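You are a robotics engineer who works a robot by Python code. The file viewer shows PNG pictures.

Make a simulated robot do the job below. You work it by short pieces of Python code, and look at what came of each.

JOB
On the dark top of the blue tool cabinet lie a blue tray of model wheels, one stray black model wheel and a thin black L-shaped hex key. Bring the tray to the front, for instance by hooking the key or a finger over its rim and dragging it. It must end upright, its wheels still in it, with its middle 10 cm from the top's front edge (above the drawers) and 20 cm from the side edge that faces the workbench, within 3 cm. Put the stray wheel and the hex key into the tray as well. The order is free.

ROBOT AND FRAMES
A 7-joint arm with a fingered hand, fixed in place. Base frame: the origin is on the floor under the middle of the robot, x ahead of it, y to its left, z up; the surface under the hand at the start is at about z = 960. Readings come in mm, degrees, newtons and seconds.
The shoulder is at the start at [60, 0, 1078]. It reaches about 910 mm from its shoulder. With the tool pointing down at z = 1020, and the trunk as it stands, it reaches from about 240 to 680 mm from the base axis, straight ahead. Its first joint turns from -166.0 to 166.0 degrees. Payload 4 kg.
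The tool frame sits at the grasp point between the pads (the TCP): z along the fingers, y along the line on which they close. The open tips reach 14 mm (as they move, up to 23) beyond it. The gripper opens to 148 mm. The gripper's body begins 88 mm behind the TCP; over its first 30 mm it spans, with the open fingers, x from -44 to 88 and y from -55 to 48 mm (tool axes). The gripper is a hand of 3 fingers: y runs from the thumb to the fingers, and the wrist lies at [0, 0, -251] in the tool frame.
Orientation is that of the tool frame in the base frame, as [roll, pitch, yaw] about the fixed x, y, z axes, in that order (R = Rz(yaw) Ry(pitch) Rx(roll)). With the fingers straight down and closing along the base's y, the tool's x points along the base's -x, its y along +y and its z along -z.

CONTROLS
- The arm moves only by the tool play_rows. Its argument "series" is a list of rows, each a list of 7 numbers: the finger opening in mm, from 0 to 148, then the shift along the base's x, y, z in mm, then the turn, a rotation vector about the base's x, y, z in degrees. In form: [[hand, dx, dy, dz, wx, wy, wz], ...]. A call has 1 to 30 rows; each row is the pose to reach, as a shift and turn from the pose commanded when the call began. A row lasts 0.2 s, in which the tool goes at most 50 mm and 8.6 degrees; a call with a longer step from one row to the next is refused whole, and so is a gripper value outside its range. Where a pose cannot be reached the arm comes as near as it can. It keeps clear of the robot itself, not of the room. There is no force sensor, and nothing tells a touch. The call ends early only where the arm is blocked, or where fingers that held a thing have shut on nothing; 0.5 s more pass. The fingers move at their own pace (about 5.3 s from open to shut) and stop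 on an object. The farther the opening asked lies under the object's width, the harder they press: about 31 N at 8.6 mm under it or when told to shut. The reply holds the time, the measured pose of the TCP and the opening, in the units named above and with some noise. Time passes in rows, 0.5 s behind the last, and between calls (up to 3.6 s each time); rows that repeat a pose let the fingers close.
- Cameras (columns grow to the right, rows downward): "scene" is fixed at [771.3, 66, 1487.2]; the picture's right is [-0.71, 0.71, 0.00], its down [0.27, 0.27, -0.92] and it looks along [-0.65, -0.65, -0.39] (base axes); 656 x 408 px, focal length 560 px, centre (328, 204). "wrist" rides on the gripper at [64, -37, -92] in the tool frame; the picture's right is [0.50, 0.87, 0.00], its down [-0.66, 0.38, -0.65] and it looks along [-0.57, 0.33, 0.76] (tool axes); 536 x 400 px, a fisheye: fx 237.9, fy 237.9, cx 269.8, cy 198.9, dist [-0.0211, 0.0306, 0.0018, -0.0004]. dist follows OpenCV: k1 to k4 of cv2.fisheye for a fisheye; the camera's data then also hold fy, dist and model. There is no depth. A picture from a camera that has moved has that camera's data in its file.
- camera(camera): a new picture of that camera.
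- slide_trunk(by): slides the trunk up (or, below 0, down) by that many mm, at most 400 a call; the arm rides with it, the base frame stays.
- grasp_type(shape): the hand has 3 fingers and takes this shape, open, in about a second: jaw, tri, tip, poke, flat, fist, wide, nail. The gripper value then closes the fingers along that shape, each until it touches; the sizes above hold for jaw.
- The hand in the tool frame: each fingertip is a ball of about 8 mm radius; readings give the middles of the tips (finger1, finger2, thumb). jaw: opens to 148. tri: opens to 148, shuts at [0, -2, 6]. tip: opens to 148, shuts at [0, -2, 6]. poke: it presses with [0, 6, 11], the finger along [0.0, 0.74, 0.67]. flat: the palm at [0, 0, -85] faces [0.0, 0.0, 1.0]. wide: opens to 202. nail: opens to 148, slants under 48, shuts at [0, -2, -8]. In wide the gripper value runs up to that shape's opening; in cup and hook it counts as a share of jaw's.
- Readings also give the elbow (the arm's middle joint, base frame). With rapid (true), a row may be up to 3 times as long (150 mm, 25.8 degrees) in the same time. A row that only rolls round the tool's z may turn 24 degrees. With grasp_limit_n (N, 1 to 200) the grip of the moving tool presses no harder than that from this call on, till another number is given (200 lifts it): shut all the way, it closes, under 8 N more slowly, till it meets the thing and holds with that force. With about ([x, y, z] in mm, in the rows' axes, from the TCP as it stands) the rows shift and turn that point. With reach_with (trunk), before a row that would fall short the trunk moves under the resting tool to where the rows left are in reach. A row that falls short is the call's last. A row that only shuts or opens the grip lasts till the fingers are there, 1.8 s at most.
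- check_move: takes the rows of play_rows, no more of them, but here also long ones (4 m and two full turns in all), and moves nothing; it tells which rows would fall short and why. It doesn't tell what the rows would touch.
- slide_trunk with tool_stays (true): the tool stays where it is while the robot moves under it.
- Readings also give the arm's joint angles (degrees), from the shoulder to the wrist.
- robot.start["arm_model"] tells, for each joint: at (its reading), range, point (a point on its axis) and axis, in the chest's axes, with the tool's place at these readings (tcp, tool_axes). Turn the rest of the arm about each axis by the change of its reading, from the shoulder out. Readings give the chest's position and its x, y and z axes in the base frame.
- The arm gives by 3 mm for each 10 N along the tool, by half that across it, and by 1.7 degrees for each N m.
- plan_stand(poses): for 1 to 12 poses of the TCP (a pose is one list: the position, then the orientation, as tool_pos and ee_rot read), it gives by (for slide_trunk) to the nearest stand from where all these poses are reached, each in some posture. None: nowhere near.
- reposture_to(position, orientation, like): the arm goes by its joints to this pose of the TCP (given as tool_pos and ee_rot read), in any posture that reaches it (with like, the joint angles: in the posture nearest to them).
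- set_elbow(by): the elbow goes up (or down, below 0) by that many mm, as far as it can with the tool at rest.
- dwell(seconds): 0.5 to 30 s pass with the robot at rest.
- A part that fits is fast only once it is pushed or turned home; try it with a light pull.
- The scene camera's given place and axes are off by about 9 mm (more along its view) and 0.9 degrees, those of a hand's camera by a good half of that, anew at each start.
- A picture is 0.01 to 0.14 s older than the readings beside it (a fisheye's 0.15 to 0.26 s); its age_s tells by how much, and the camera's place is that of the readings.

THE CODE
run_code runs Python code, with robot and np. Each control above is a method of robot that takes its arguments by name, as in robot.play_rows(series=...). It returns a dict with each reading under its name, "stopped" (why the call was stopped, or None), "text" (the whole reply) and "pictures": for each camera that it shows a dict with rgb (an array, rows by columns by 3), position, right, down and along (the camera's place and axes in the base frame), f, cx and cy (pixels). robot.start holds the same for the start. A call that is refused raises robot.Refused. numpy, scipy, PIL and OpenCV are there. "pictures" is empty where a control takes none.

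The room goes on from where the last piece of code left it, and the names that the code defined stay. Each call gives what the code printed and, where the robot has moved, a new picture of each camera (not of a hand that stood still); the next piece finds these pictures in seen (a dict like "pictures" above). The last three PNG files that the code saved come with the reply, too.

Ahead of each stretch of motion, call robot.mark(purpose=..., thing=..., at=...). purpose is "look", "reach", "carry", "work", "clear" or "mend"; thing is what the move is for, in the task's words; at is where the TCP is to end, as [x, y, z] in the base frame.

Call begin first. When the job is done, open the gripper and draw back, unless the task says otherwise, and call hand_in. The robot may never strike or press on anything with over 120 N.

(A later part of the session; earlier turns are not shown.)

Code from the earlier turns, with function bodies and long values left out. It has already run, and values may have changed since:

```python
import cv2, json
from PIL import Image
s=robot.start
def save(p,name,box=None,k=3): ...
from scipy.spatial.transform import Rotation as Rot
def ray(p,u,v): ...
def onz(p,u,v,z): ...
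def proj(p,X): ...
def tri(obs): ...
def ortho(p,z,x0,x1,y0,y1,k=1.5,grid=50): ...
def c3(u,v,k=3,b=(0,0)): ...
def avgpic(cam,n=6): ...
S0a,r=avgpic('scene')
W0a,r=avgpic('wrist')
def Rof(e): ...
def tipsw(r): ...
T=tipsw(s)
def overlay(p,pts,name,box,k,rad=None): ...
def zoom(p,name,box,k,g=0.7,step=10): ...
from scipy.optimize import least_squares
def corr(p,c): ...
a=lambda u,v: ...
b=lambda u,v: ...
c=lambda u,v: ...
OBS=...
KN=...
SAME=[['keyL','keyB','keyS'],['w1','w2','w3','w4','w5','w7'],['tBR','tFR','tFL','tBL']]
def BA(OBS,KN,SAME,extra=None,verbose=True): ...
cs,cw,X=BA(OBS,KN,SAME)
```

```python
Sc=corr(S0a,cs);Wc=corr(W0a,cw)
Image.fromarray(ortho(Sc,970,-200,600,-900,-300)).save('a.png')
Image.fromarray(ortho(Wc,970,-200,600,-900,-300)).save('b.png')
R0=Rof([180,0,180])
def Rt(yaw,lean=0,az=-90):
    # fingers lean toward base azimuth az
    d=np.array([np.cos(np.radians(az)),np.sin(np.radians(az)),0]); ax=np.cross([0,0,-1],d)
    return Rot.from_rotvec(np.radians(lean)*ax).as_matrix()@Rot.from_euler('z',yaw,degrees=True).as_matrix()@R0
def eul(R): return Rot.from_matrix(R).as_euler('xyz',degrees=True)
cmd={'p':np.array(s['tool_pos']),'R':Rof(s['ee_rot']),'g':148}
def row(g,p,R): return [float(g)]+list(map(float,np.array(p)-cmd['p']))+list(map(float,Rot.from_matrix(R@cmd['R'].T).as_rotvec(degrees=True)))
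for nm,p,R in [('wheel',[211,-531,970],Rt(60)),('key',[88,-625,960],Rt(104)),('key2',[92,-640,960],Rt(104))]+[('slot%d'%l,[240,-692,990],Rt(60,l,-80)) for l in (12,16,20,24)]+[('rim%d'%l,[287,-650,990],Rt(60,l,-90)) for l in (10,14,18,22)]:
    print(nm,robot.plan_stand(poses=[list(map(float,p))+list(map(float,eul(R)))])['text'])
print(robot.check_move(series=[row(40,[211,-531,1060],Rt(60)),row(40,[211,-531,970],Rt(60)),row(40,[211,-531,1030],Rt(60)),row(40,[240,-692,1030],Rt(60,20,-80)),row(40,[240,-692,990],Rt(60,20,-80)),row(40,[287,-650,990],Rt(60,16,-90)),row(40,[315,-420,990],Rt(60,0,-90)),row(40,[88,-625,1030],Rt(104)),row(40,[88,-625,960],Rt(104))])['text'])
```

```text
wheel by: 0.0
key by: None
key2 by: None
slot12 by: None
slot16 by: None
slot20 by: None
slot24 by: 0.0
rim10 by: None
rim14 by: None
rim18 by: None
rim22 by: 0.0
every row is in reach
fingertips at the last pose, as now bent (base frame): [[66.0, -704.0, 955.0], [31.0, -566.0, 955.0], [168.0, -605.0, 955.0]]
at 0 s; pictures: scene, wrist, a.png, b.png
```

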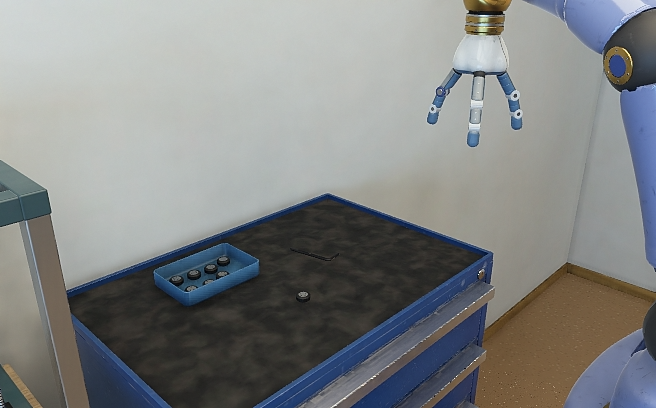

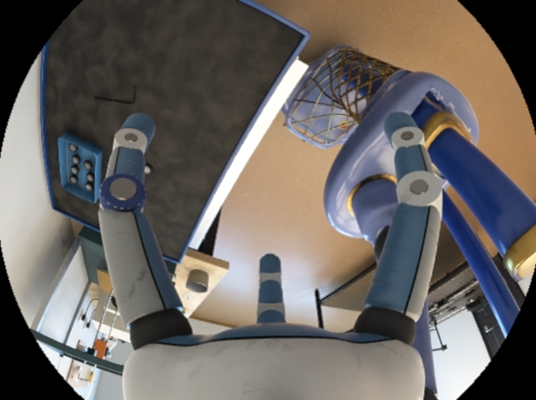

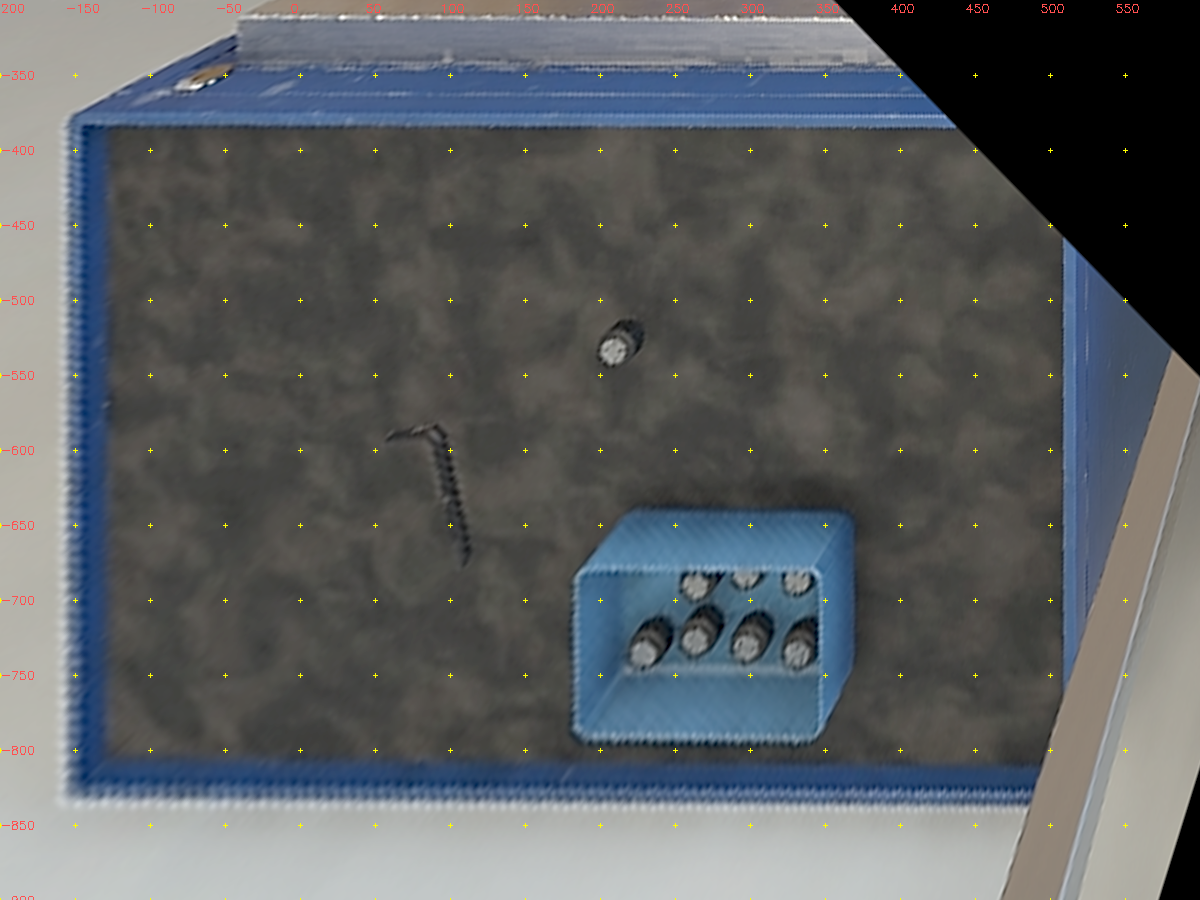

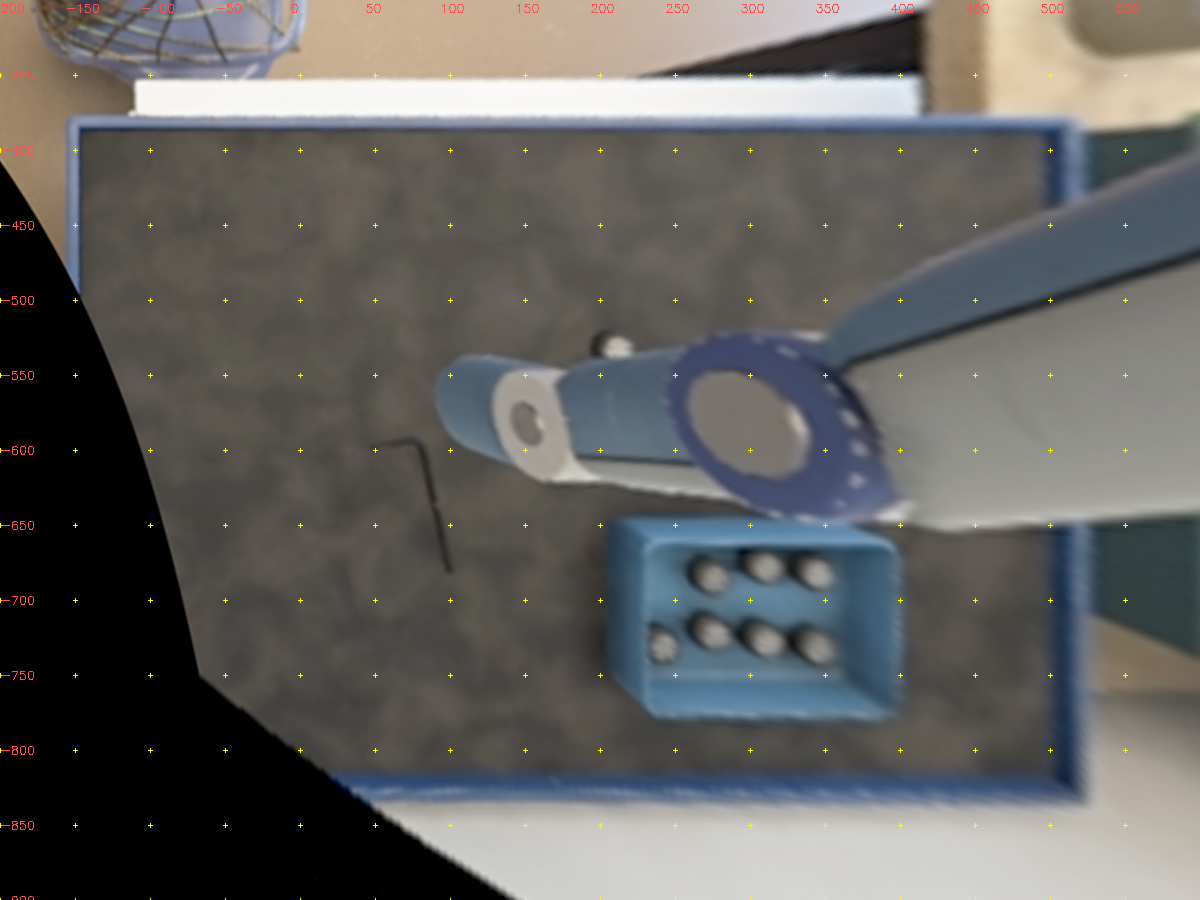

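```python
from scipy.spatial.transform import Slerp
from scipy.interpolate import PchipInterpolator
LOG=[]
def path(wps,ns,ease=True):
    # wps: list of (p,R,g); ns: rows per leg. One flowing curve through them.
    P=np.array([cmd['p']]+[w[0] for w in wps],float); Rs=[cmd['R']]+[w[1] for w in wps]; G=[cmd['g']]+[w[2] for w in wps]
    t=np.r_[0,np.cumsum(ns)].astype(float); N=int(t[-1])
    if ease:
        te=np.r_[-1,t,N+1]; f=lambda A:PchipInterpolator(te,np.concatenate([A[:1],A,A[-1:]]))
    else:
        f=lambda A:PchipInterpolator(t,A)
    k=np.arange(1,N+1); pp=f(P)(k); u=np.clip(f(t)(k),0,N)
    RR=Slerp(t,Rot.from_matrix(np.array(Rs)))(u).as_matrix(); gg=np.interp(k,t,G)
    return list(zip(gg,pp,RR))
def play(pl,g=None,**kw):
    rows=[row(gg if g is None else g,p,R) for gg,p,R in pl]
    r=robot.play_rows(series=rows,**kw)
    cmd.update(p=np.array(pl[-1][1]),R=pl[-1][2],g=rows[-1][0])
    LOG.append(r)
    print(r['text']); print('stopped',r['stopped'],'| cmd',cmd['p'].round(1),'err',(np.array(r['tool_pos'])-cmd['p']).round(1),Rot.from_matrix(Rof(r['ee_rot'])@cmd['R'].T).as_rotvec(degrees=True).round(2))
    return r
for y in (-632,-640,-648):
    print(y,robot.check_move(series=[row(40,[315,-420,990],Rt(60,0,-90)),row(40,[90,y,1010],Rt(104)),row(40,[90,y,960],Rt(104))])['text'])
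robot.mark(purpose='reach',thing='stray wheel',at=[211,-531,978])
r=robot.grasp_type(shape='nail'); print(r['text'])
pl=path([([211,-531,1045],Rt(60),48)],[18])
r=play(pl,g=48)
```

```text
-632 every row is in reach
fingertips at the last pose, as now bent (base frame): [[68.0, -711.0, 955.0], [33.0, -573.0, 955.0], [170.0, -612.0, 955.0]]
-640 every row is in reach
fingertips at the last pose, as now bent (base frame): [[68.0, -719.0, 955.0], [33.0, -581.0, 955.0], [170.0, -620.0, 955.0]]
-648 would fall short: row 2 (row 2: the arm is stretched; short by 12.0 mm and 2.0 degrees; another posture of the arm reaches the last pose; with reach_with the robot looks for a place from which the rows are in reach)
fingertips at the last pose, as now bent (base frame): [[68.0, -727.0, 955.0], [33.0, -589.0, 955.0], [170.0, -628.0, 955.0]]
time_s: 0.9
tool_pos: [-56.6, -391.9, 1242.9]
ee_rot: [-180.0, -0.1, -179.9]
finger_gap: 148.0
shape: nail
fingertips: [[70.5, 40.2, 6.0], [-71.2, 41.2, 6.1], [-0.8, -81.7, 5.6]]
joint angles: [66.5, 14.9, -53.3, 69.8, 12.1, 100.9, 153.4]
elbow: [76.7, -114.1, 1399.7]
trunk travel left (down, up): [-513.0, 77.0]
chest position: [-0.1, -0.7, 1079.1]
chest axes: [[1.0, 0.0, 0.0001], [0.0, 1.0, 0.0], [-0.0001, 0.0, 1.0]]
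time_s: 4.9
tool_pos: [212.0, -530.9, 1044.8]
ee_rot: [179.8, 0.2, -120.3]
finger_gap: 48.9
shape: nail
fingertips: [[28.3, 16.4, -7.8], [-28.1, 16.9, -8.0], [-0.2, -32.3, -8.2]]
joint angles: [56.5, 39.6, -32.0, 65.6, 20.1, 80.3, 124.3]
elbow: [174.1, -209.4, 1318.2]
joints allow a turn about the tool's z of: [60.0, -320.0]
trunk travel left (down, up): [-513.0, 77.0]
chest position: [-0.0, -0.8, 1079.1]
chest axes: [[1.0, 0.0, 0.0], [0.0, 1.0, 0.0001], [0.0, -0.0001, 1.0]]
stopped None | cmd [ 211. -531. 1045.] err [ 1.   0.1 -0.2] [ 0.27  0.07 -0.3 ]
at 5 s; pictures: scene, wrist
```

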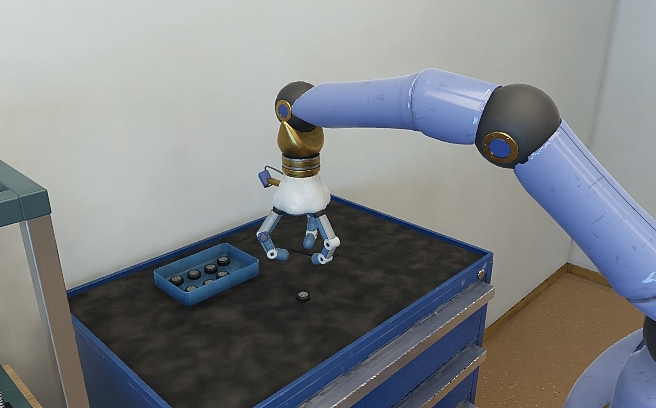

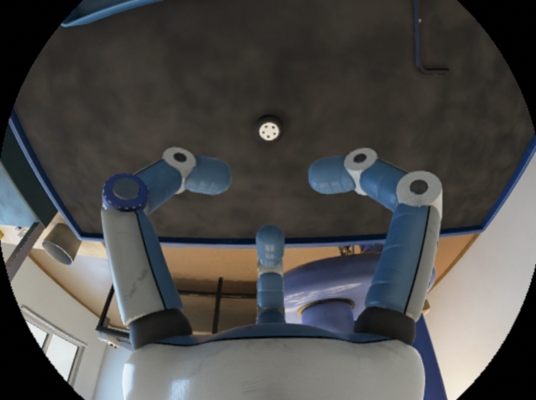

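```python
r1=r
S1,_=avgpic('scene');W1,_=avgpic('wrist')
T1=tipsw(r1)
overlay(corr(S1,cs),T1,'a.png',(240,150,360,280),8,8)
zoom(W1,'b.png',(150,90,390,290),6)
zoom(W1,'c.png',(380,0,480,100),10)
print(proj(corr(W1,cw),T1),proj(corr(W1,cw),X['wheel']),proj(corr(W1,cw),X['keyS']))
```

```text
[[327.63321192 176.68641482]
 [271.51492669 240.61569318]
 [214.0905991  177.83006983]] [271.84032042 134.30956272] [453.60252982  74.33890535]
at 5 s; pictures: a.png, b.png, c.png
```

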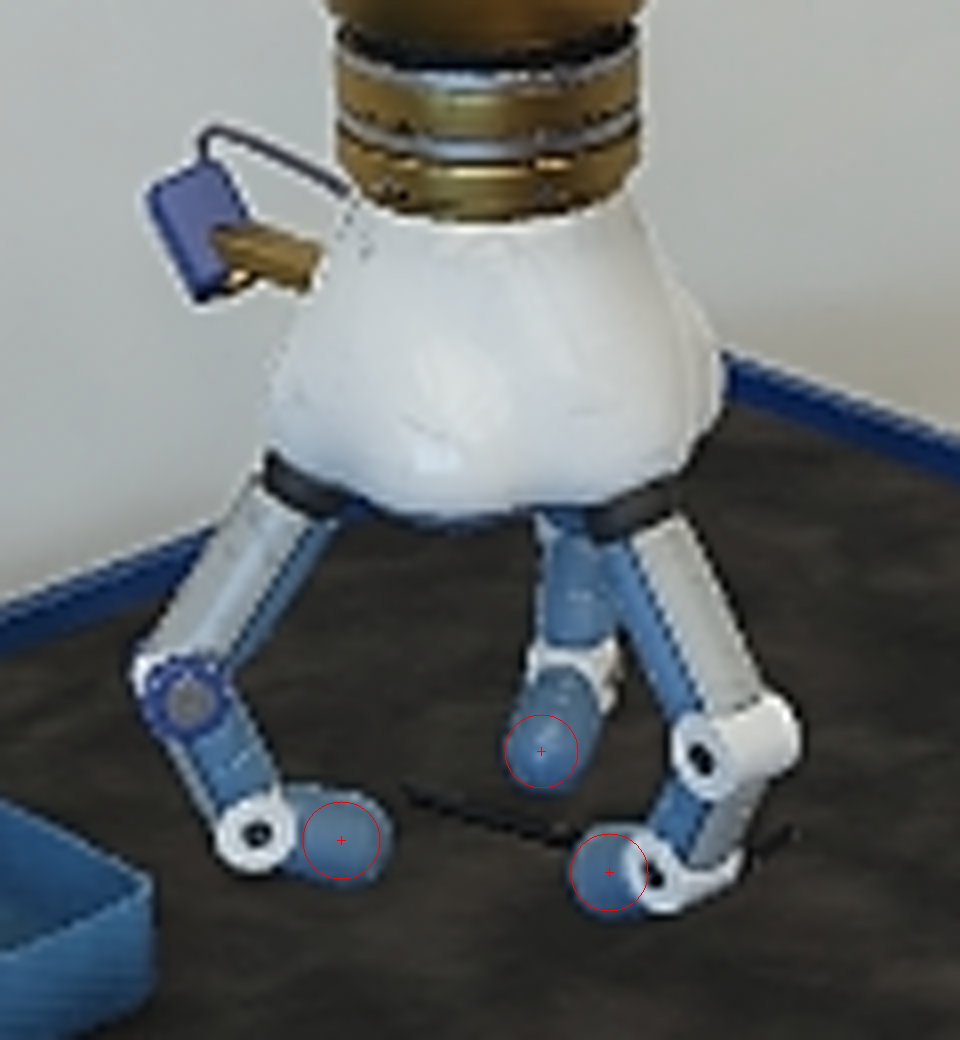

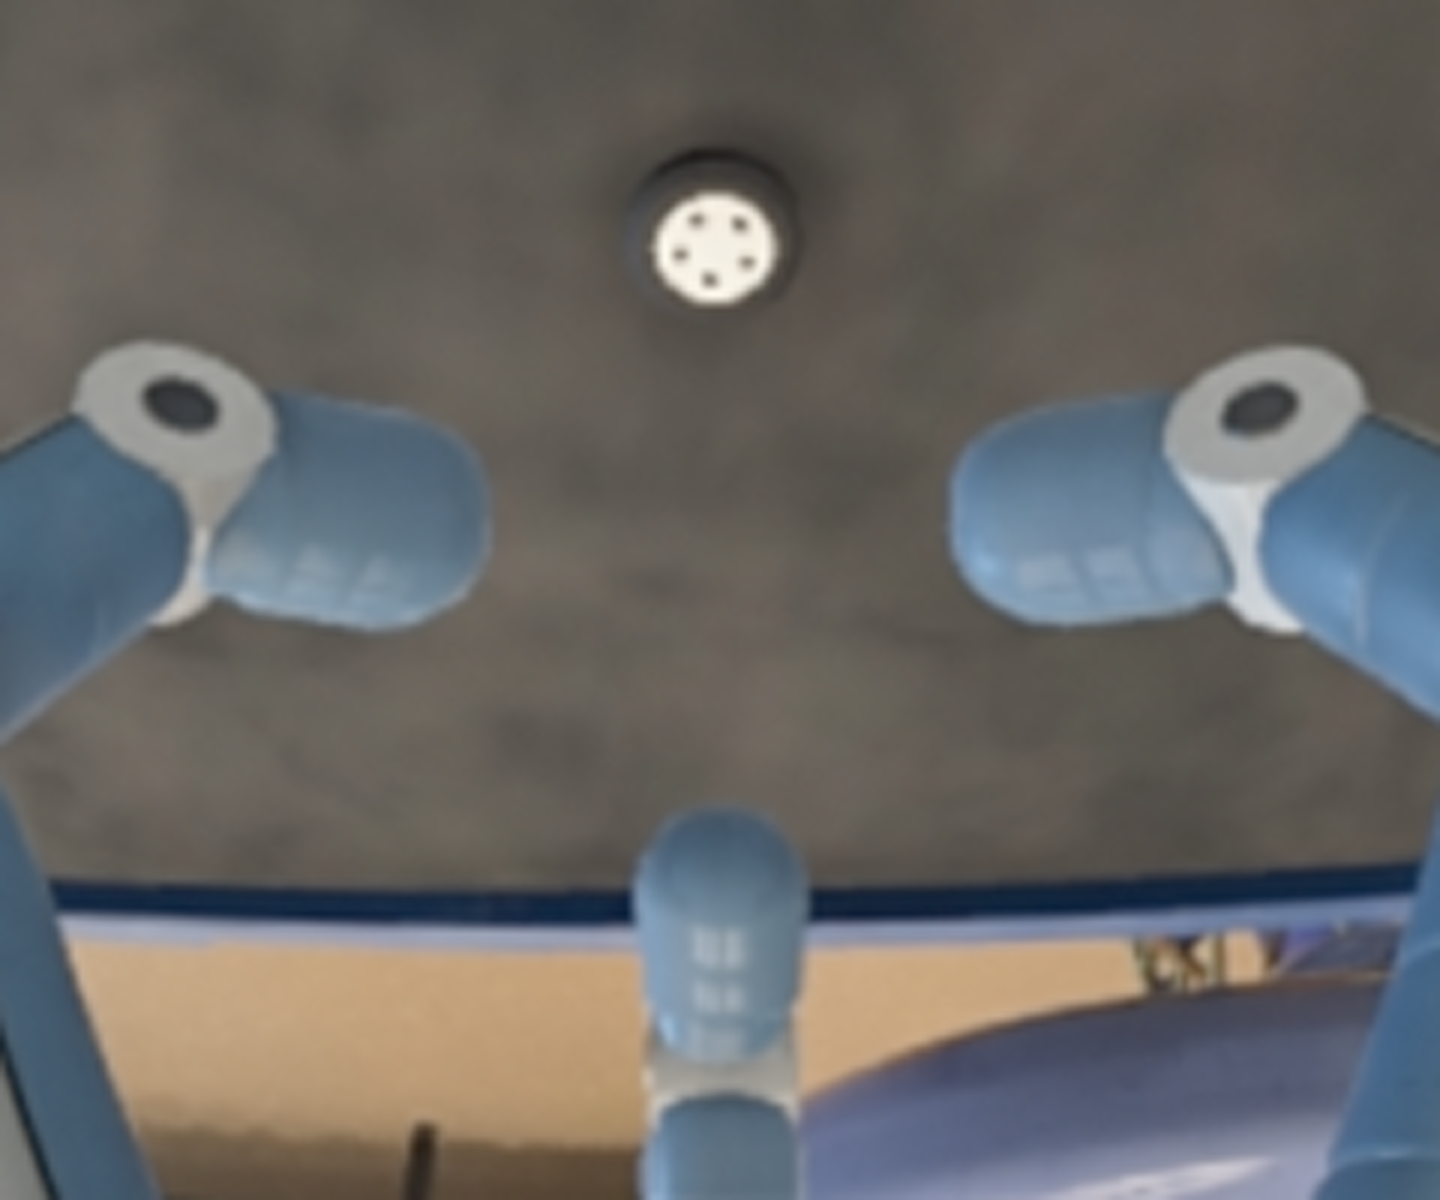

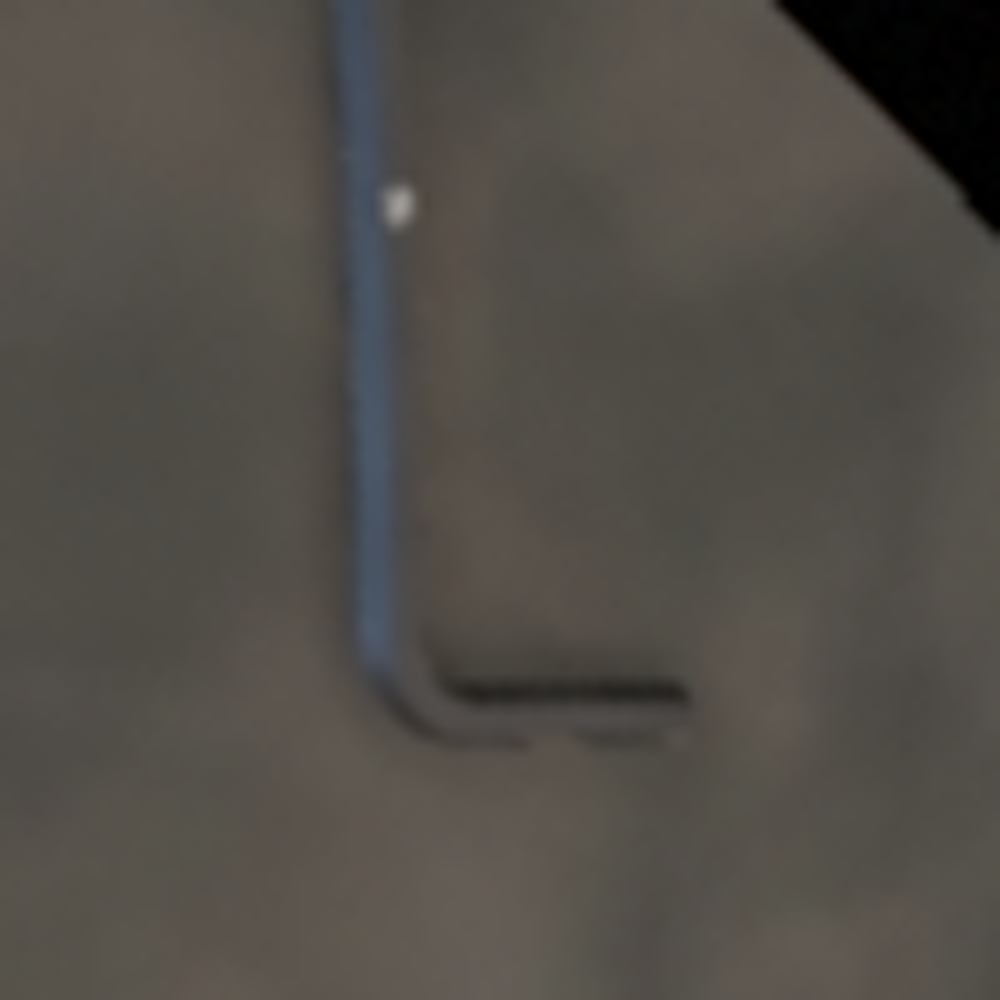

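```python
a1=lambda u,v:c3(u,v,8,(240,150)); b1=lambda u,v:c3(u,v,6,(150,90)); c1=lambda u,v:c3(u,v,10,(380,0))
OBS['wheel'].append((W1,b1(714,248),.5))
OBS['keyS'].append((W1,c1(688,716),1))
OBS['keyB'].append((W1,c1(412,700),1.5))
KN+=[(S1,a1(541,750),T1[0],.6),(S1,a1(614,872),T1[1],.6),(S1,a1(345,838),T1[2],.6),
     (W1,b1(1063,513),T1[0],1.5),(W1,b1(721,890),T1[1],1.5),(W1,b1(378,517),T1[2],1.5)]
cs,cw,X=BA(OBS,KN,SAME)
Image.fromarray(ortho(corr(W1,cw),968,180,245,-565,-500,12,10)).save('a.png')
Image.fromarray(ortho(corr(W1,cw),963,30,130,-680,-570,8,10)).save('b.png')
```

```text
cost 30.754431798146044 59
scene [ 6.89 -0.21 -3.78 -0.35  0.56  0.4 ] [3.94 3.75 2.12 0.22 0.24 0.12]
wrist [  0.77   0.78 -15.09  -0.18  -0.06   0.24] [0.54 0.66 1.12 0.22 0.11 0.19]
keyL [ 103.9 -685.7  961.8] [1.6 1.8 1.1]
keyB [  82.9 -596.1  961.8] [1.5 1.4 1.1]
keyS [  51.3 -600.4  961.7] [1.4 1.2 1.1]
wheel [ 212.3 -532.4  970.9] [0.5 0.7 0.9]
w1 [ 236.9 -726.7  975.1] [1.4 1.6 1.3]
w2 [ 270.5 -719.2  974.9] [1.3 1.5 1.3]
w3 [ 304.4 -723.3  975. ] [1.4 1.6 1.3]
w4 [ 338.  -727.6  975.1] [1.4 1.6 1.3]
w5 [ 270.5 -682.3  974.9] [1.3 1.5 1.3]
w7 [ 338.5 -679.   975. ] [1.3 1.5 1.3]
tBR [ 212.4 -752.9  991.7] [2.1 2.5 1.5]
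tFR [ 212.4 -648.5  991.7] [1.9 2.1 1.5]
tFL [ 364.4 -649.9  991.6] [1.9 2.3 1.5]
tBL [ 365.7 -754.4  991.6] [2.1 2.7 1.5]
cFR [-155.1 -376.8  968.3] [1.7 1.3 2. ]
cFRi [-148.5 -382.9  967.9] [1.7 1.3 2. ]
kn [-0.5 -0.3]
kn [0.  0.6]
kn [ 0.6 -0.1]
kn [-1.5 -3.2]
kn [-0.8 -1.9]
kn [-3.4 -0.7]
kn [ 0.7 -0.3]
kn [ 0.  -0.4]
kn [ 0.3 -0.1]
kn [-1.1 -0.8]
kn [0.6 0.6]
kn [ 0.3 -0.1]
at 5 s; pictures: a.png, b.png
```

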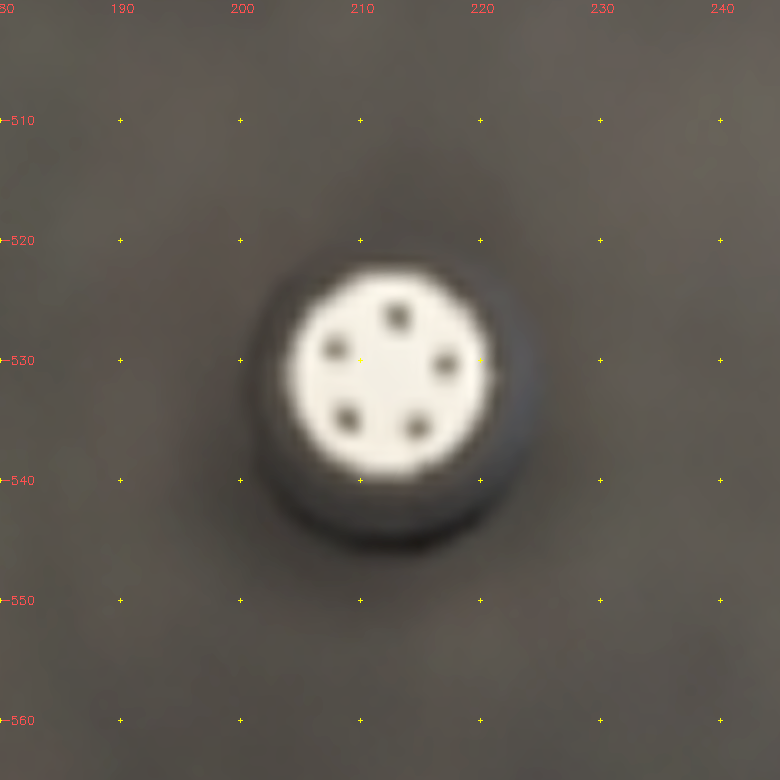

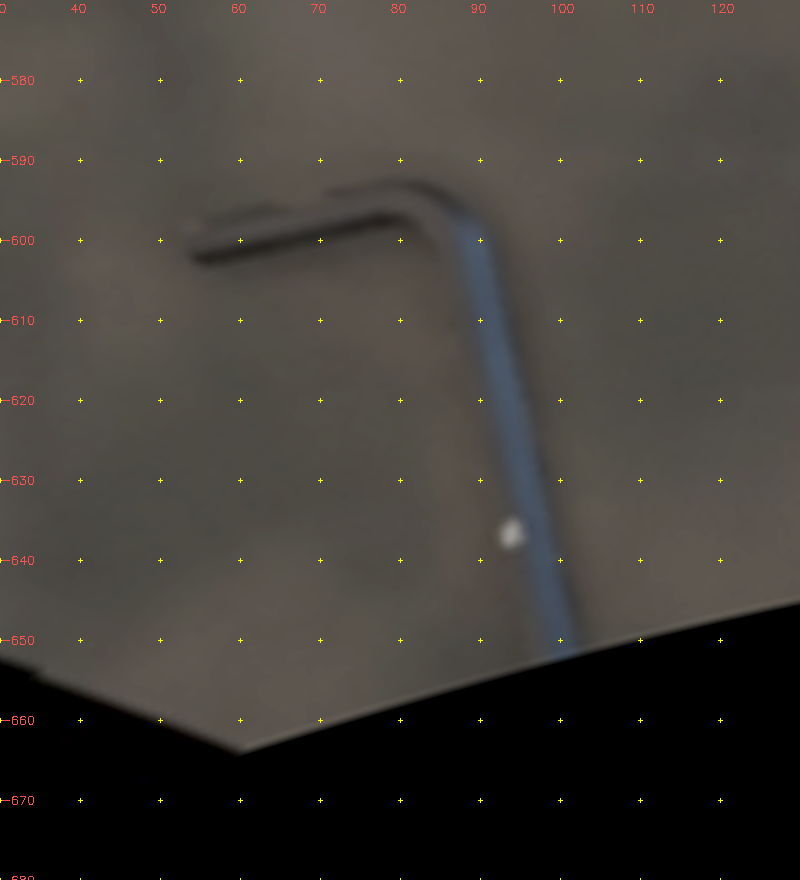

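```python
robot.mark(purpose='reach',thing='stray wheel',at=[212,-532,960])
pl=path([([211.6,-532.4,968],Rt(60),36),([211.6,-532.4,959.5],Rt(60),36)],[6,3])
r2=play(pl,g=36)
```

```text
time_s: 7.0
tool_pos: [212.5, -533.5, 960.7]
ee_rot: [179.9, 0.2, -120.3]
finger_gap: 35.2
shape: nail
fingertips: [[22.7, 13.4, -8.2], [-21.6, 13.1, -8.4], [-0.8, -25.7, -8.0]]
joint angles: [56.0, 43.6, -30.8, 74.1, 22.4, 68.4, 122.2]
elbow: [189.4, -222.0, 1301.1]
joints allow a turn about the tool's z of: [60.0, -330.0]
trunk travel left (down, up): [-513.0, 77.0]
chest position: [0.1, -0.9, 1079.0]
chest axes: [[1.0, 0.0, -0.0001], [0.0, 1.0, 0.0002], [0.0001, -0.0002, 1.0]]
stopped None | cmd [ 211.6 -532.4  959.5] err [ 0.9 -1.1  1.2] [ 0.22 -0.01 -0.3 ]
at 7 s; pictures: scene, wrist
```

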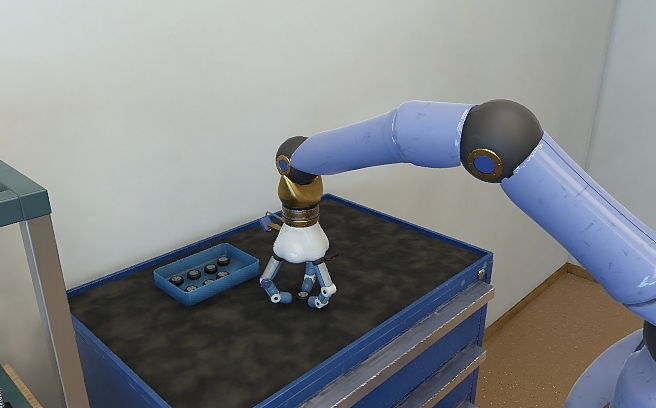

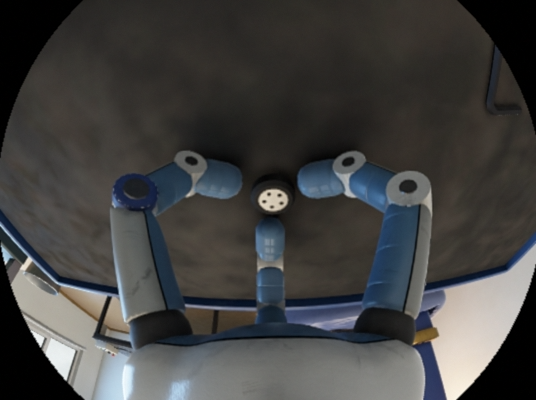

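```python
S2,_=avgpic('scene',3);W2,_=avgpic('wrist',3)
r=play([(0,cmd['p'],cmd['R'])],g=0,grasp_limit_n=6)
print('---')
if 18<r['finger_gap']<27:
    robot.mark(purpose='carry',thing='stray wheel',at=[245,-700,975])
    pl=path([([211.6,-532.4,976],Rt(60),0),([218,-570,1025],Rt(70,6,-80),0),([240,-682,1025],Rt(90,19,-80),0)],[3,4,7])
    print(robot.check_move(series=[row(*q) for q in pl])['text'])
    r3=play(pl,g=0)
```

```text
time_s: 8.3
tool_pos: [212.4, -533.3, 960.8]
ee_rot: [179.9, 0.2, -120.3]
finger_gap: 22.9
shape: nail
fingertips: [[16.0, 9.3, -8.4], [-15.8, 8.9, -8.9], [-0.6, -18.3, -9.1]]
joint angles: [56.0, 43.6, -30.8, 74.1, 22.4, 68.4, 122.2]
elbow: [189.4, -222.0, 1301.1]
joints allow a turn about the tool's z of: [60.0, -330.0]
trunk travel left (down, up): [-513.0, 77.0]
chest position: [-0.0, -0.8, 1079.0]
chest axes: [[1.0, 0.0, 0.0], [0.0, 1.0, 0.0001], [0.0, -0.0001, 1.0]]
stopped None | cmd [ 211.6 -532.4  959.5] err [ 0.8 -0.9  1.3] [ 0.22 -0.01 -0.3 ]
---
every row is in reach
fingertips at the last pose, as now bent (base frame): [[231.0, -694.0, 1039.0], [231.0, -664.0, 1029.0], [258.0, -679.0, 1035.0]]
time_s: 11.6
tool_pos: [239.5, -682.1, 1024.6]
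ee_rot: [-176.5, -18.6, -90.7]
finger_gap: 20.4
shape: nail
fingertips: [[16.3, 9.3, -7.7], [-16.7, 9.2, -7.8], [-0.1, -17.9, -8.3]]
joint angles: [67.0, 57.5, -25.3, 35.7, 21.7, 70.5, 98.5]
elbow: [162.2, -285.4, 1230.6]
joints allow a turn about the tool's z of: [80.0, -280.0]
trunk travel left (down, up): [-513.0, 77.0]
chest position: [-0.0, -0.6, 1079.1]
chest axes: [[1.0, 0.0, 0.0], [0.0, 1.0, -0.0001], [0.0, 0.0001, 1.0]]
stopped None | cmd [ 240. -682. 1025.] err [-0.5 -0.1 -0.4] [ 0.1  -0.08 -0.11]
at 12 s; pictures: scene, wrist
```

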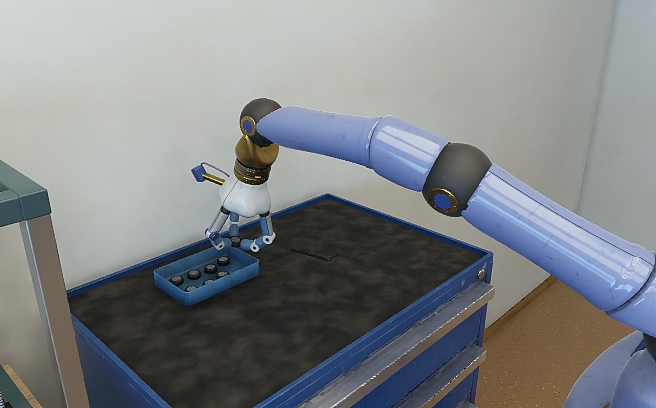

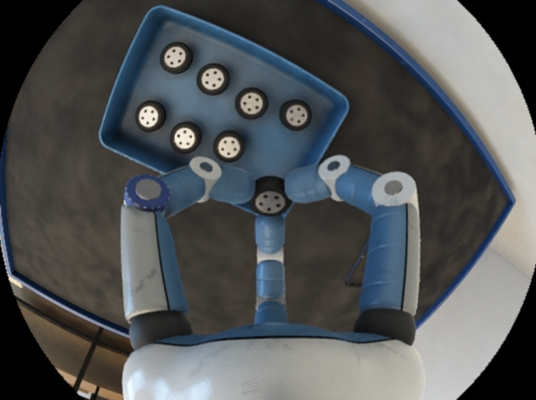

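```python
S3,_=avgpic('scene');W3,_=avgpic('wrist')
def hub(p,uv,rad=13):
    g=np.asarray(p['rgb'],float)[...,0]
    u,v=uv
    for _ in range(3):
        yy,xx=np.mgrid[:g.shape[0],:g.shape[1]]; m=(xx-u)**2+(yy-v)**2<rad**2
        th=(np.percentile(g[m],85)+np.percentile(g[m],10))/2
        b=((g>th)&m).astype(np.uint8)
        cn=max(cv2.findContours(b,cv2.RETR_EXTERNAL,cv2.CHAIN_APPROX_NONE)[0],key=cv2.contourArea)
        M=cv2.moments(cv2.convexHull(cn)); u,v=M['m10']/M['m00'],M['m01']/M['m00']
    return (u,v)
for n in ['w1','w2','w3','w4','w5','w7']:
    pr=proj(corr(W3,cw),X[n]); h=hub(W3,pr); print(n,pr.round(1),np.round(h,1)); OBS[n].append((W3,h,.6))
h=hub(W2,(272,200),17);print(h,proj(corr(W2,cw),X['wheel']));OBS['wheel'].append((W2,h,.8))
cs,cw,X=BA(OBS,KN,SAME)
Image.fromarray(ortho(corr(W3,cw),991.5,190,390,-780,-620,6,10)).save('a.png')
T3=tipsw(r3)
overlay(corr(S3,cs),T3,'b.png',(150,190,290,310),8,8)
zoom(W3,'c.png',(170,130,370,280),6)
```

```text
w1 [294.6 115.1] [296.1 115.1]
w2 [248.8 102.2] [251.2 103. ]
w3 [209.2  76.8] [212.2  78.6]
w4 [171.5  54.1] [174.3  56.7]
w5 [225.5 147. ] [228.4 146.9]
w7 [143.8 114.4] [148.1 116.1]
(272.6348561759729, 199.5796954314721) [267.84655486 200.92306103]
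cost 50.78397997672543 73
scene [ 3.9  -0.15 -2.5  -0.36  0.76  0.27] [3.15 3.61 1.53 0.22 0.18 0.11]
wrist [  0.29   0.89 -16.28  -0.13   0.06   0.54] [0.54 0.6  0.93 0.18 0.09 0.15]
keyL [ 102.  -685.7  960.9] [1.3 1.5 1.1]
keyB [  81.1 -596.2  961. ] [1.3 1.3 1.1]
keyS [  49.2 -600.6  960.9] [1.  1.1 1. ]
wheel [ 211.1 -532.5  970. ] [0.5 0.6 0.8]
w1 [ 235.2 -727.8  973.3] [0.6 0.6 1. ]
w2 [ 268.7 -720.   973.1] [0.6 0.6 1. ]
w3 [ 302.5 -723.9  973.2] [0.6 0.6 1. ]
w4 [ 336.2 -727.8  973.3] [0.7 0.6 1. ]
w5 [ 268.8 -683.3  973.1] [0.6 0.6 1. ]
w7 [ 336.1 -679.4  973.2] [0.7 0.6 1. ]
tBR [ 210.4 -753.5  989.9] [1.8 2.2 1.4]
tFR [ 210.8 -649.2  990. ] [1.8 1.9 1.4]
tFL [ 362.8 -650.8  989.9] [1.7 2.1 1.4]
tBL [ 363.9 -755.1  989.9] [1.8 2.3 1.4]
cFR [-156.5 -376.   968.5] [1.4 1.3 2. ]
cFRi [-149.9 -382.1  968.1] [1.4 1.3 2. ]
kn [-0.5 -0.1]
kn [0.2 0.7]
kn [ 0.6 -0.1]
kn [-2.7 -3.1]
kn [-0.4 -2.2]
kn [-2.5  0.5]
kn [ 0.3 -0.5]
kn [-0.2 -0.6]
kn [-0.  -0.4]
kn [-1.4 -0.8]
kn [1.1 0.3]
kn [1.2 0.4]
at 12 s; pictures: a.png, b.png, c.png
```

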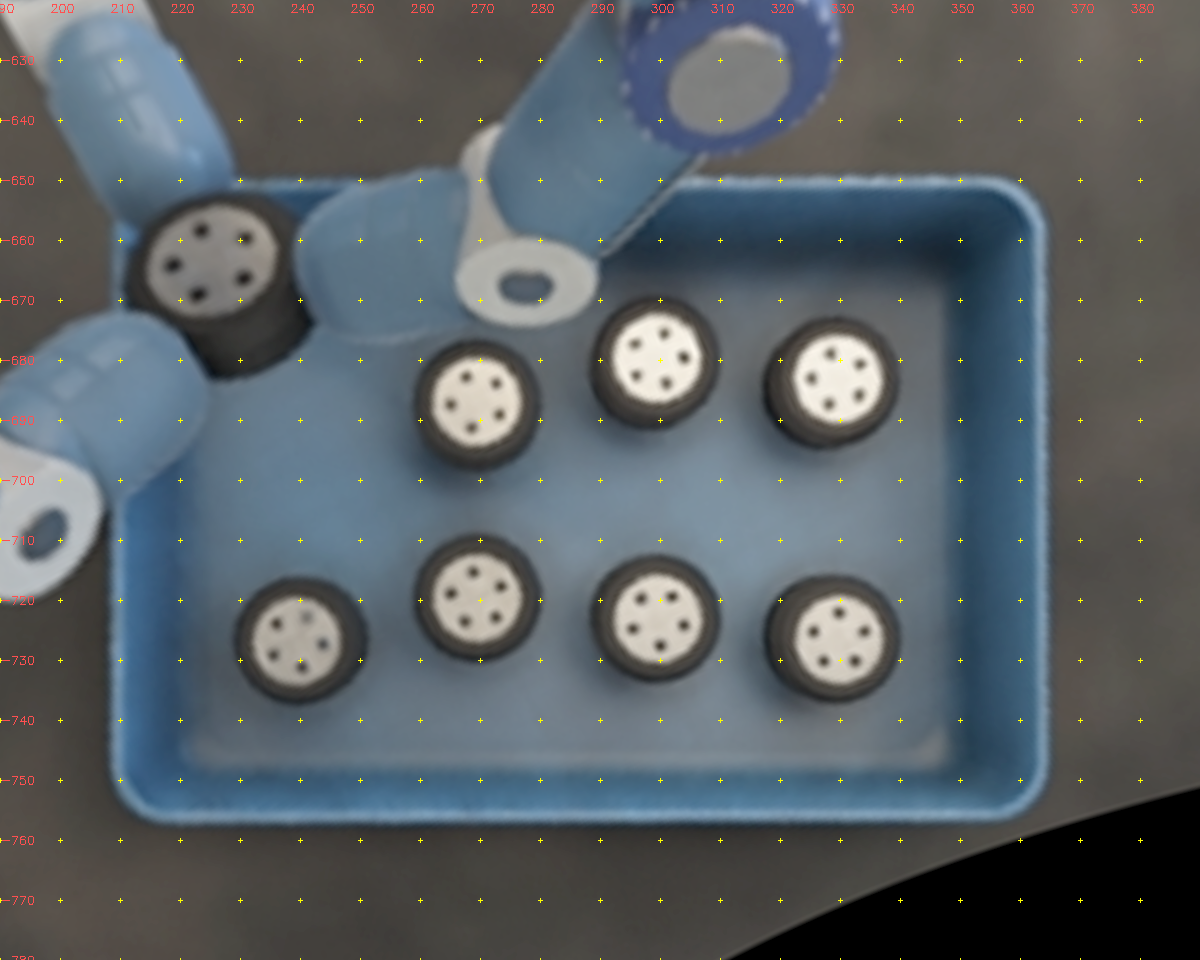

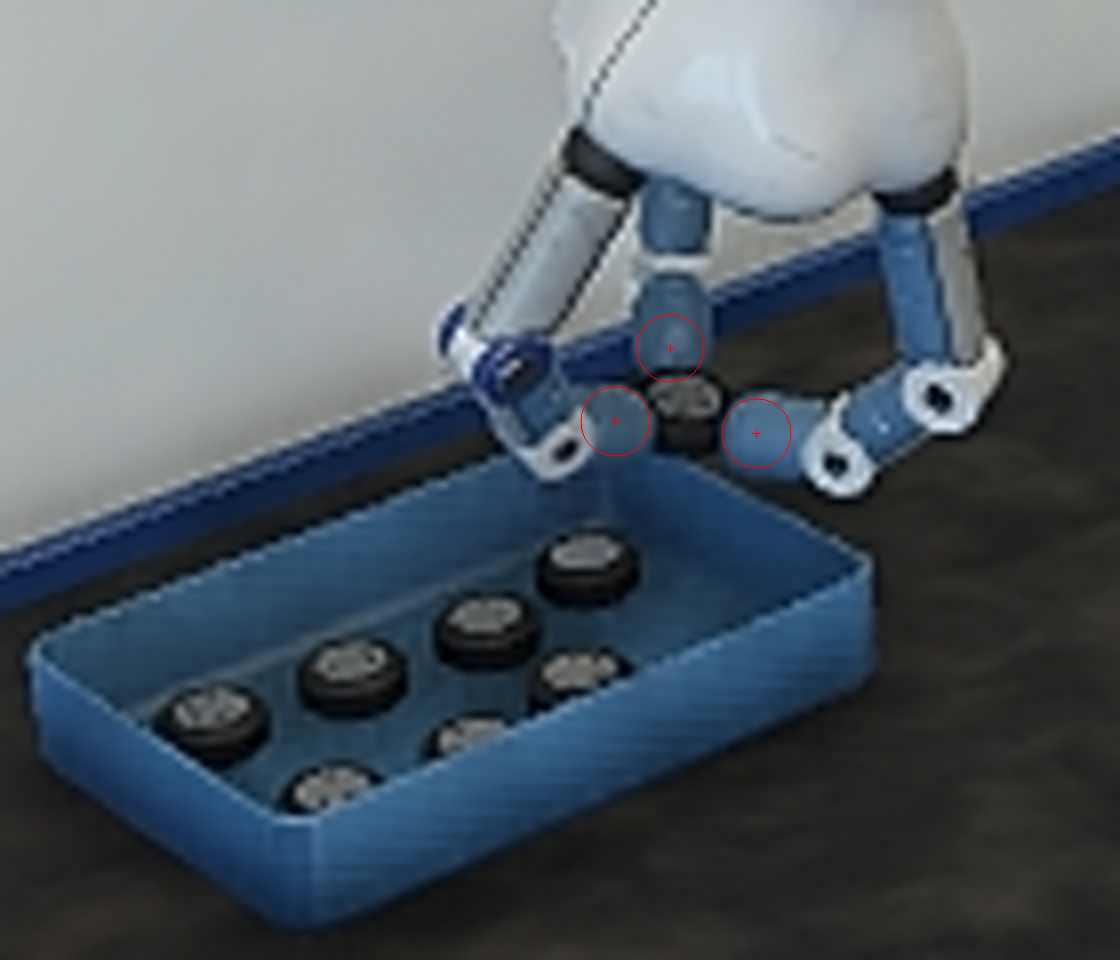

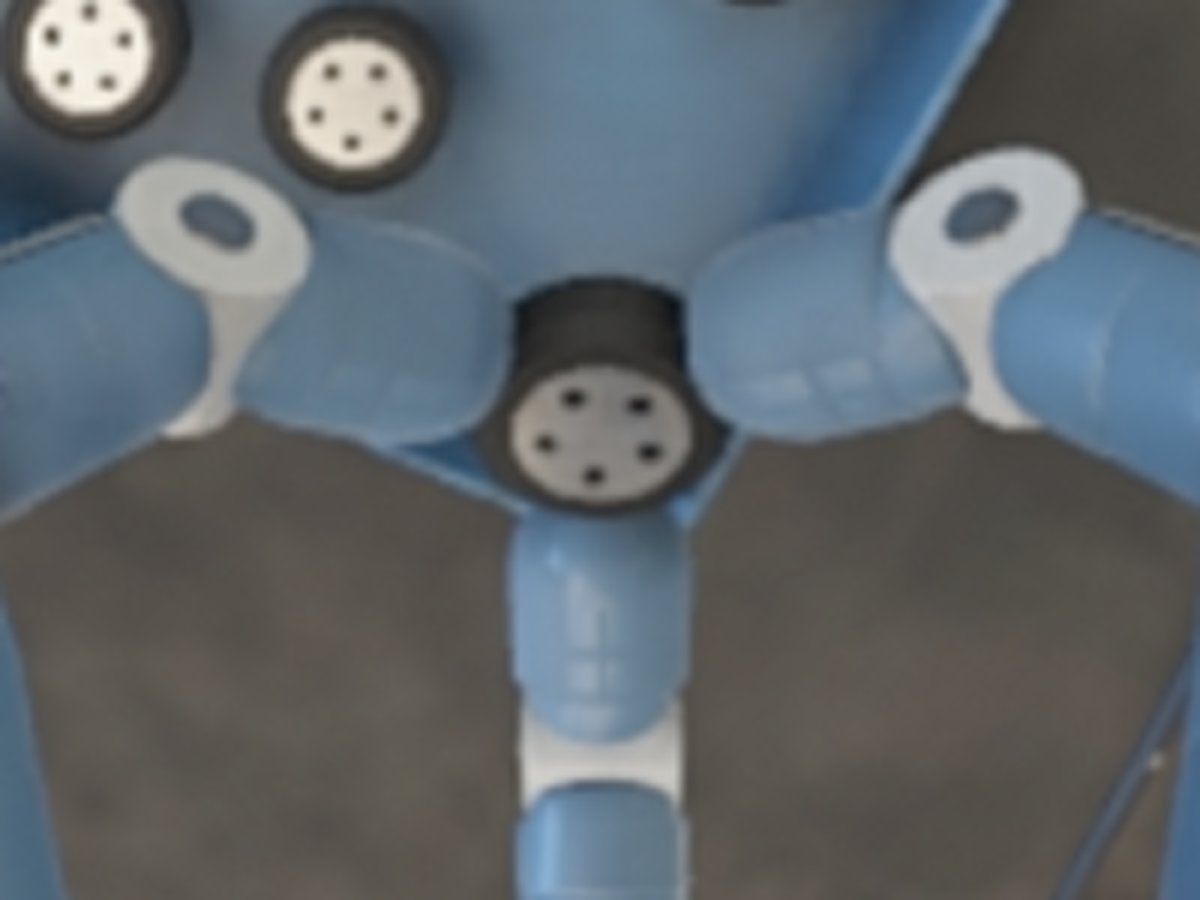

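```python
def fingerpt(p,r,uv,ang,off=10):
    o,d=ray(p,*uv);R=Rof(r['ee_rot']);o=R.T@(o-np.array(r['tool_pos']));d=R.T@d
    e=np.array([np.cos(np.radians(ang)),np.sin(np.radians(ang)),0]);n=np.cross([0,0,1],e); n=n*np.sign(n@o)
    Q=o+d*(off-n@o)/(n@d); return round(Q@e,1),round(Q[2],1)
b3=lambda u,v:c3(u,v,8,(150,190)); c3_=lambda u,v:c3(u,v,6,(170,130))
for off in (9,11):
    print(off,'scene j3',fingerpt(corr(S3,cs),r3,b3(835,463),150,off),'j2',fingerpt(corr(S3,cs),r3,b3(938,397),150,off))
    print(off,'wrist j3',fingerpt(corr(W3,cw),r3,c3_(982,215),30,off),'j2',fingerpt(corr(W3,cw),r3,(392,187),30,off),'th',fingerpt(corr(W3,cw),r3,c3_(217,221),270,off))
print(proj(corr(W3,cw),[302,-675,973]));print(onz(corr(W3,cw),*hub(W3,(184,136)),973.2))
```

```text
9 scene j3 (np.float64(40.3), np.float64(-15.6)) j2 (np.float64(58.7), np.float64(-43.7))
9 wrist j3 (np.float64(37.9), np.float64(-17.1)) j2 (np.float64(55.5), np.float64(-43.7)) th (np.float64(38.3), np.float64(-17.4))
11 scene j3 (np.float64(40.8), np.float64(-17.3)) j2 (np.float64(59.2), np.float64(-45.3))
11 wrist j3 (np.float64(38.0), np.float64(-19.9)) j2 (np.float64(55.0), np.float64(-45.6)) th (np.float64(38.4), np.float64(-20.2))
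[184.32063778 138.52589326]
[ 302.28109608 -675.34897447  973.2       ]
at 12 s; pictures: none, as the robot has not moved
```

```python
from scipy.optimize import differential_evolution
WH=np.array([X[n][:2] for n in ['w1','w2','w3','w4','w5','w7']]+[[302.3,-675.3]])
TC=np.array([286.5,-703.2]);TH=np.array([77.2,53.0]);ZR=991;ZW=973.8
def handpts(g):
    rt=g/2+8; pts=[]
    for a in (30,150,270):
        e=np.array([np.cos(np.radians(a)),np.sin(np.radians(a)),0])
        J=[e*rt+[0,0,-8],e*(rt+20.5)+[0,0,-17],e*(57+0.75*(rt-18.5))+[0,0,-44]]
        for t in np.linspace(0,1,6): pts.append(np.r_[J[0]+(J[1]-J[0])*t,9+1.5*t])
        for t in np.linspace(0,1,8)[1:]: pts.append(np.r_[J[1]+(J[2]-J[1])*t,10])
    return np.array(pts)
def clear(p,R,g,TC=TC,WH=WH):
    H=handpts(g);Q=p+H[:,:3]@R.T
    q=np.abs(Q[:,:2]-TC)-(TH-9); sd=np.linalg.norm(np.maximum(q,0),axis=1)+np.minimum(q.max(1),0)-9
    dw=np.hypot(sd,np.maximum(Q[:,2]-ZR,0))-H[:,3]-.8
    dd=np.linalg.norm(Q[:,None,:2]-WH[None],axis=2)-11.5
    dh=np.hypot(np.maximum(dd,0),np.maximum(Q[:,2:3]-ZW,0))-H[:,3:4]
    return dw.min(),dh.min(),(Q[:,2]-H[:,3]-960).min()
def reach(p,R): return np.linalg.norm(p-251*R[:,2]-[60,0,1079])
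def cost(v):
    p=v[:3];R=Rt(*v[3:]);w=p+R@[0,0,-6]
    c=min(min(clear(p,R,21)),min(clear(p,R,30)))
    dn=np.linalg.norm(WH-w[:2],axis=1).min()
    return w[2]+20*max(0,1-c)+5*max(0,26-dn)+max(0,reach(p,R)-658)+0.03*abs(v[3]-90)+0.1*v[4]
o=differential_evolution(cost,[(228,256),(-712,-670),(962,1010),(60,125),(8,26),(-110,-55)],seed=1,maxiter=120,tol=1e-7,polish=False)
v=o.x;print(v.round(1),o.fun,clear(v[:3],Rt(*v[3:]),30),reach(v[:3],Rt(*v[3:])),v[:3]+Rt(*v[3:])@[0,0,-6])
```

```text
[ 248.9 -703.7  986.4  101.9   25.4 -109.7] 994.694230148816 (np.float64(1.2330889526836308), np.float64(5.863860548417263), np.float64(19.44529094351742)) 657.0589295616805 [ 249.79859091 -701.32158453  991.80097678]
at 12 s; pictures: none, as the robot has not moved
```

```python
from scipy.optimize import minimize
def cost(v):
    p=v[:3];R=Rt(*v[3:]);w=p+R@[0,0,-6]
    c=min(clear(p,R,27))
    dn=np.linalg.norm(WH-w[:2],axis=1).min()
    return w[2]+20*max(0,0-c)+5*max(0,24.5-dn)+max(0,reach(p,R)-662)+0.01*abs(v[3]-90)+0.05*v[4]
for yaw in (75,90,105):
  for az in (-75,-100):
    o=minimize(cost,[250,-703,980,yaw,20,az],method='Nelder-Mead',options=dict(maxiter=4000,initial_simplex=np.array([250,-703,980,yaw,20,az])+np.r_[np.zeros((1,6)),np.eye(6)*3]))
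    v=o.x;print(v.round(1),round(o.fun,1),np.round(clear(v[:3],Rt(*v[3:]),27),1),round(reach(v[:3],Rt(*v[3:]))),(v[:3]+Rt(*v[3:])@[0,0,-6]).round(1))
```

```text
[ 241.4 -705.7  992.6   79.7   19.8  -66.6] 999.3 [ 0.1 20.5 23.8] 662 [ 240.6 -703.9  998.2]
[ 251.3 -702.7  960.6   77.6   21.6  -88.8] 1147.4 [-9.  -7.2 -8.9] 649 [ 251.3 -700.5  966.2]
[ 248.9 -708.4  985.7   94.2   20.2  -72.4] 992.4 [ 0.  12.7 17.1] 662 [ 248.3 -706.5  991.4]
[ 248.2 -707.9  980.2  100.    23.7 -107. ] 987.0 [ 0.   2.8 13.8] 662 [ 248.9 -705.6  985.7]
[ 252.9 -703.6  984.   102.1   19.3  -78.8] 990.7 [ 0.   8.8 16.4] 662 [ 252.5 -701.6  989.7]
[ 252.1 -703.8  980.   105.6   21.6 -101.3] 986.9 [ 0.   1.3 14.2] 662 [ 252.5 -701.6  985.6]
at 12 s; pictures: none, as the robot has not moved
```

```python
Rp=Rt(102,23.5,-103);pp=np.array([250,-705.5,981])
pl=path([([248.5,-702,1002],Rt(100,23.5,-97),0),(pp,Rp,0)],[4,4])
for g,p,R in pl: print(p.round(1),np.round(clear(p,R,21),1),round(reach(p,R)))
print(clear(pp,Rp,28))
t=robot.check_move(series=[row(*q) for q in pl])['text'];print(t)
if t.startswith('every'):
    robot.mark(purpose='carry',thing='stray wheel',at=pp.tolist())
    r=play(pl,g=0)
    if np.linalg.norm(np.array(r['tool_pos'])-pp)<3:
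        robot.mark(purpose='clear',thing='stray wheel',at=pp.tolist())
        r4=play([(28,pp,Rp)],g=28)
```

```text
[ 241.2 -684.8 1022.4] [24.2 47.9 55.4] 651
[ 243.9 -691.3 1016.2] [18.7 40.8 49.2] 654
[ 246.8 -698.  1008.7] [14.3 32.1 41.8] 655
[ 248.5 -702.  1002. ] [10.4 24.4 35.3] 653
[ 249.1 -703.4  995.6] [ 6.9 17.9 29.2] 655
[ 249.6 -704.5  988.8] [ 4.6 10.9 22.6] 656
[ 249.9 -705.2  983.3] [ 2.4  5.4 17.3] 657
[ 250.  -705.5  981. ] [ 1.1  3.2 15.1] 657
(np.float64(-0.9058033729338011), np.float64(2.5957990875375856), np.float64(14.304793056127323))
every row is in reach
fingertips at the last pose, as now bent (base frame): [[246.0, -718.0, 997.0], [239.0, -689.0, 985.0], [268.0, -699.0, 986.0]]
time_s: 13.4
tool_pos: [249.6, -705.0, 980.1]
ee_rot: [170.0, -21.2, -76.4]
finger_gap: 20.4
shape: nail
fingertips: [[16.3, 9.3, -7.7], [-16.7, 9.2, -7.8], [-0.1, -17.9, -8.3]]
joint angles: [63.8, 65.4, -28.5, 29.7, 15.3, 67.0, 93.1]
elbow: [182.9, -293.6, 1187.4]
joints allow a turn about the tool's z of: [80.0, -270.0]
trunk travel left (down, up): [-513.0, 77.0]
chest position: [0.1, -0.8, 1079.1]
chest axes: [[1.0, 0.0, -0.0001], [0.0, 1.0, 0.0001], [0.0001, -0.0001, 1.0]]
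stopped None | cmd [ 250.  -705.5  981. ] err [-0.4  0.5 -0.9] [ 0.08 -0.38 -0.2 ]
time_s: 14.4
tool_pos: [249.7, -705.2, 980.5]
ee_rot: [170.0, -21.2, -76.4]
finger_gap: 25.6
shape: nail
fingertips: [[19.2, 9.6, -8.2], [-18.8, 10.6, -7.7], [0.3, -22.5, -8.6]]
joint angles: [63.8, 65.4, -28.5, 29.7, 15.3, 67.0, 93.1]
elbow: [186.7, -293.4, 1189.4]
joints allow a turn about the tool's z of: [80.0, -270.0]
trunk travel left (down, up): [-513.0, 77.0]
chest position: [-0.0, -0.8, 1079.1]
chest axes: [[1.0, 0.0, 0.0], [0.0, 1.0, 0.0001], [0.0, -0.0001, 1.0]]
stopped None | cmd [ 250.  -705.5  981. ] err [-0.3  0.3 -0.5] [ 0.08 -0.38 -0.2 ]
at 14 s; pictures: scene, wrist
```

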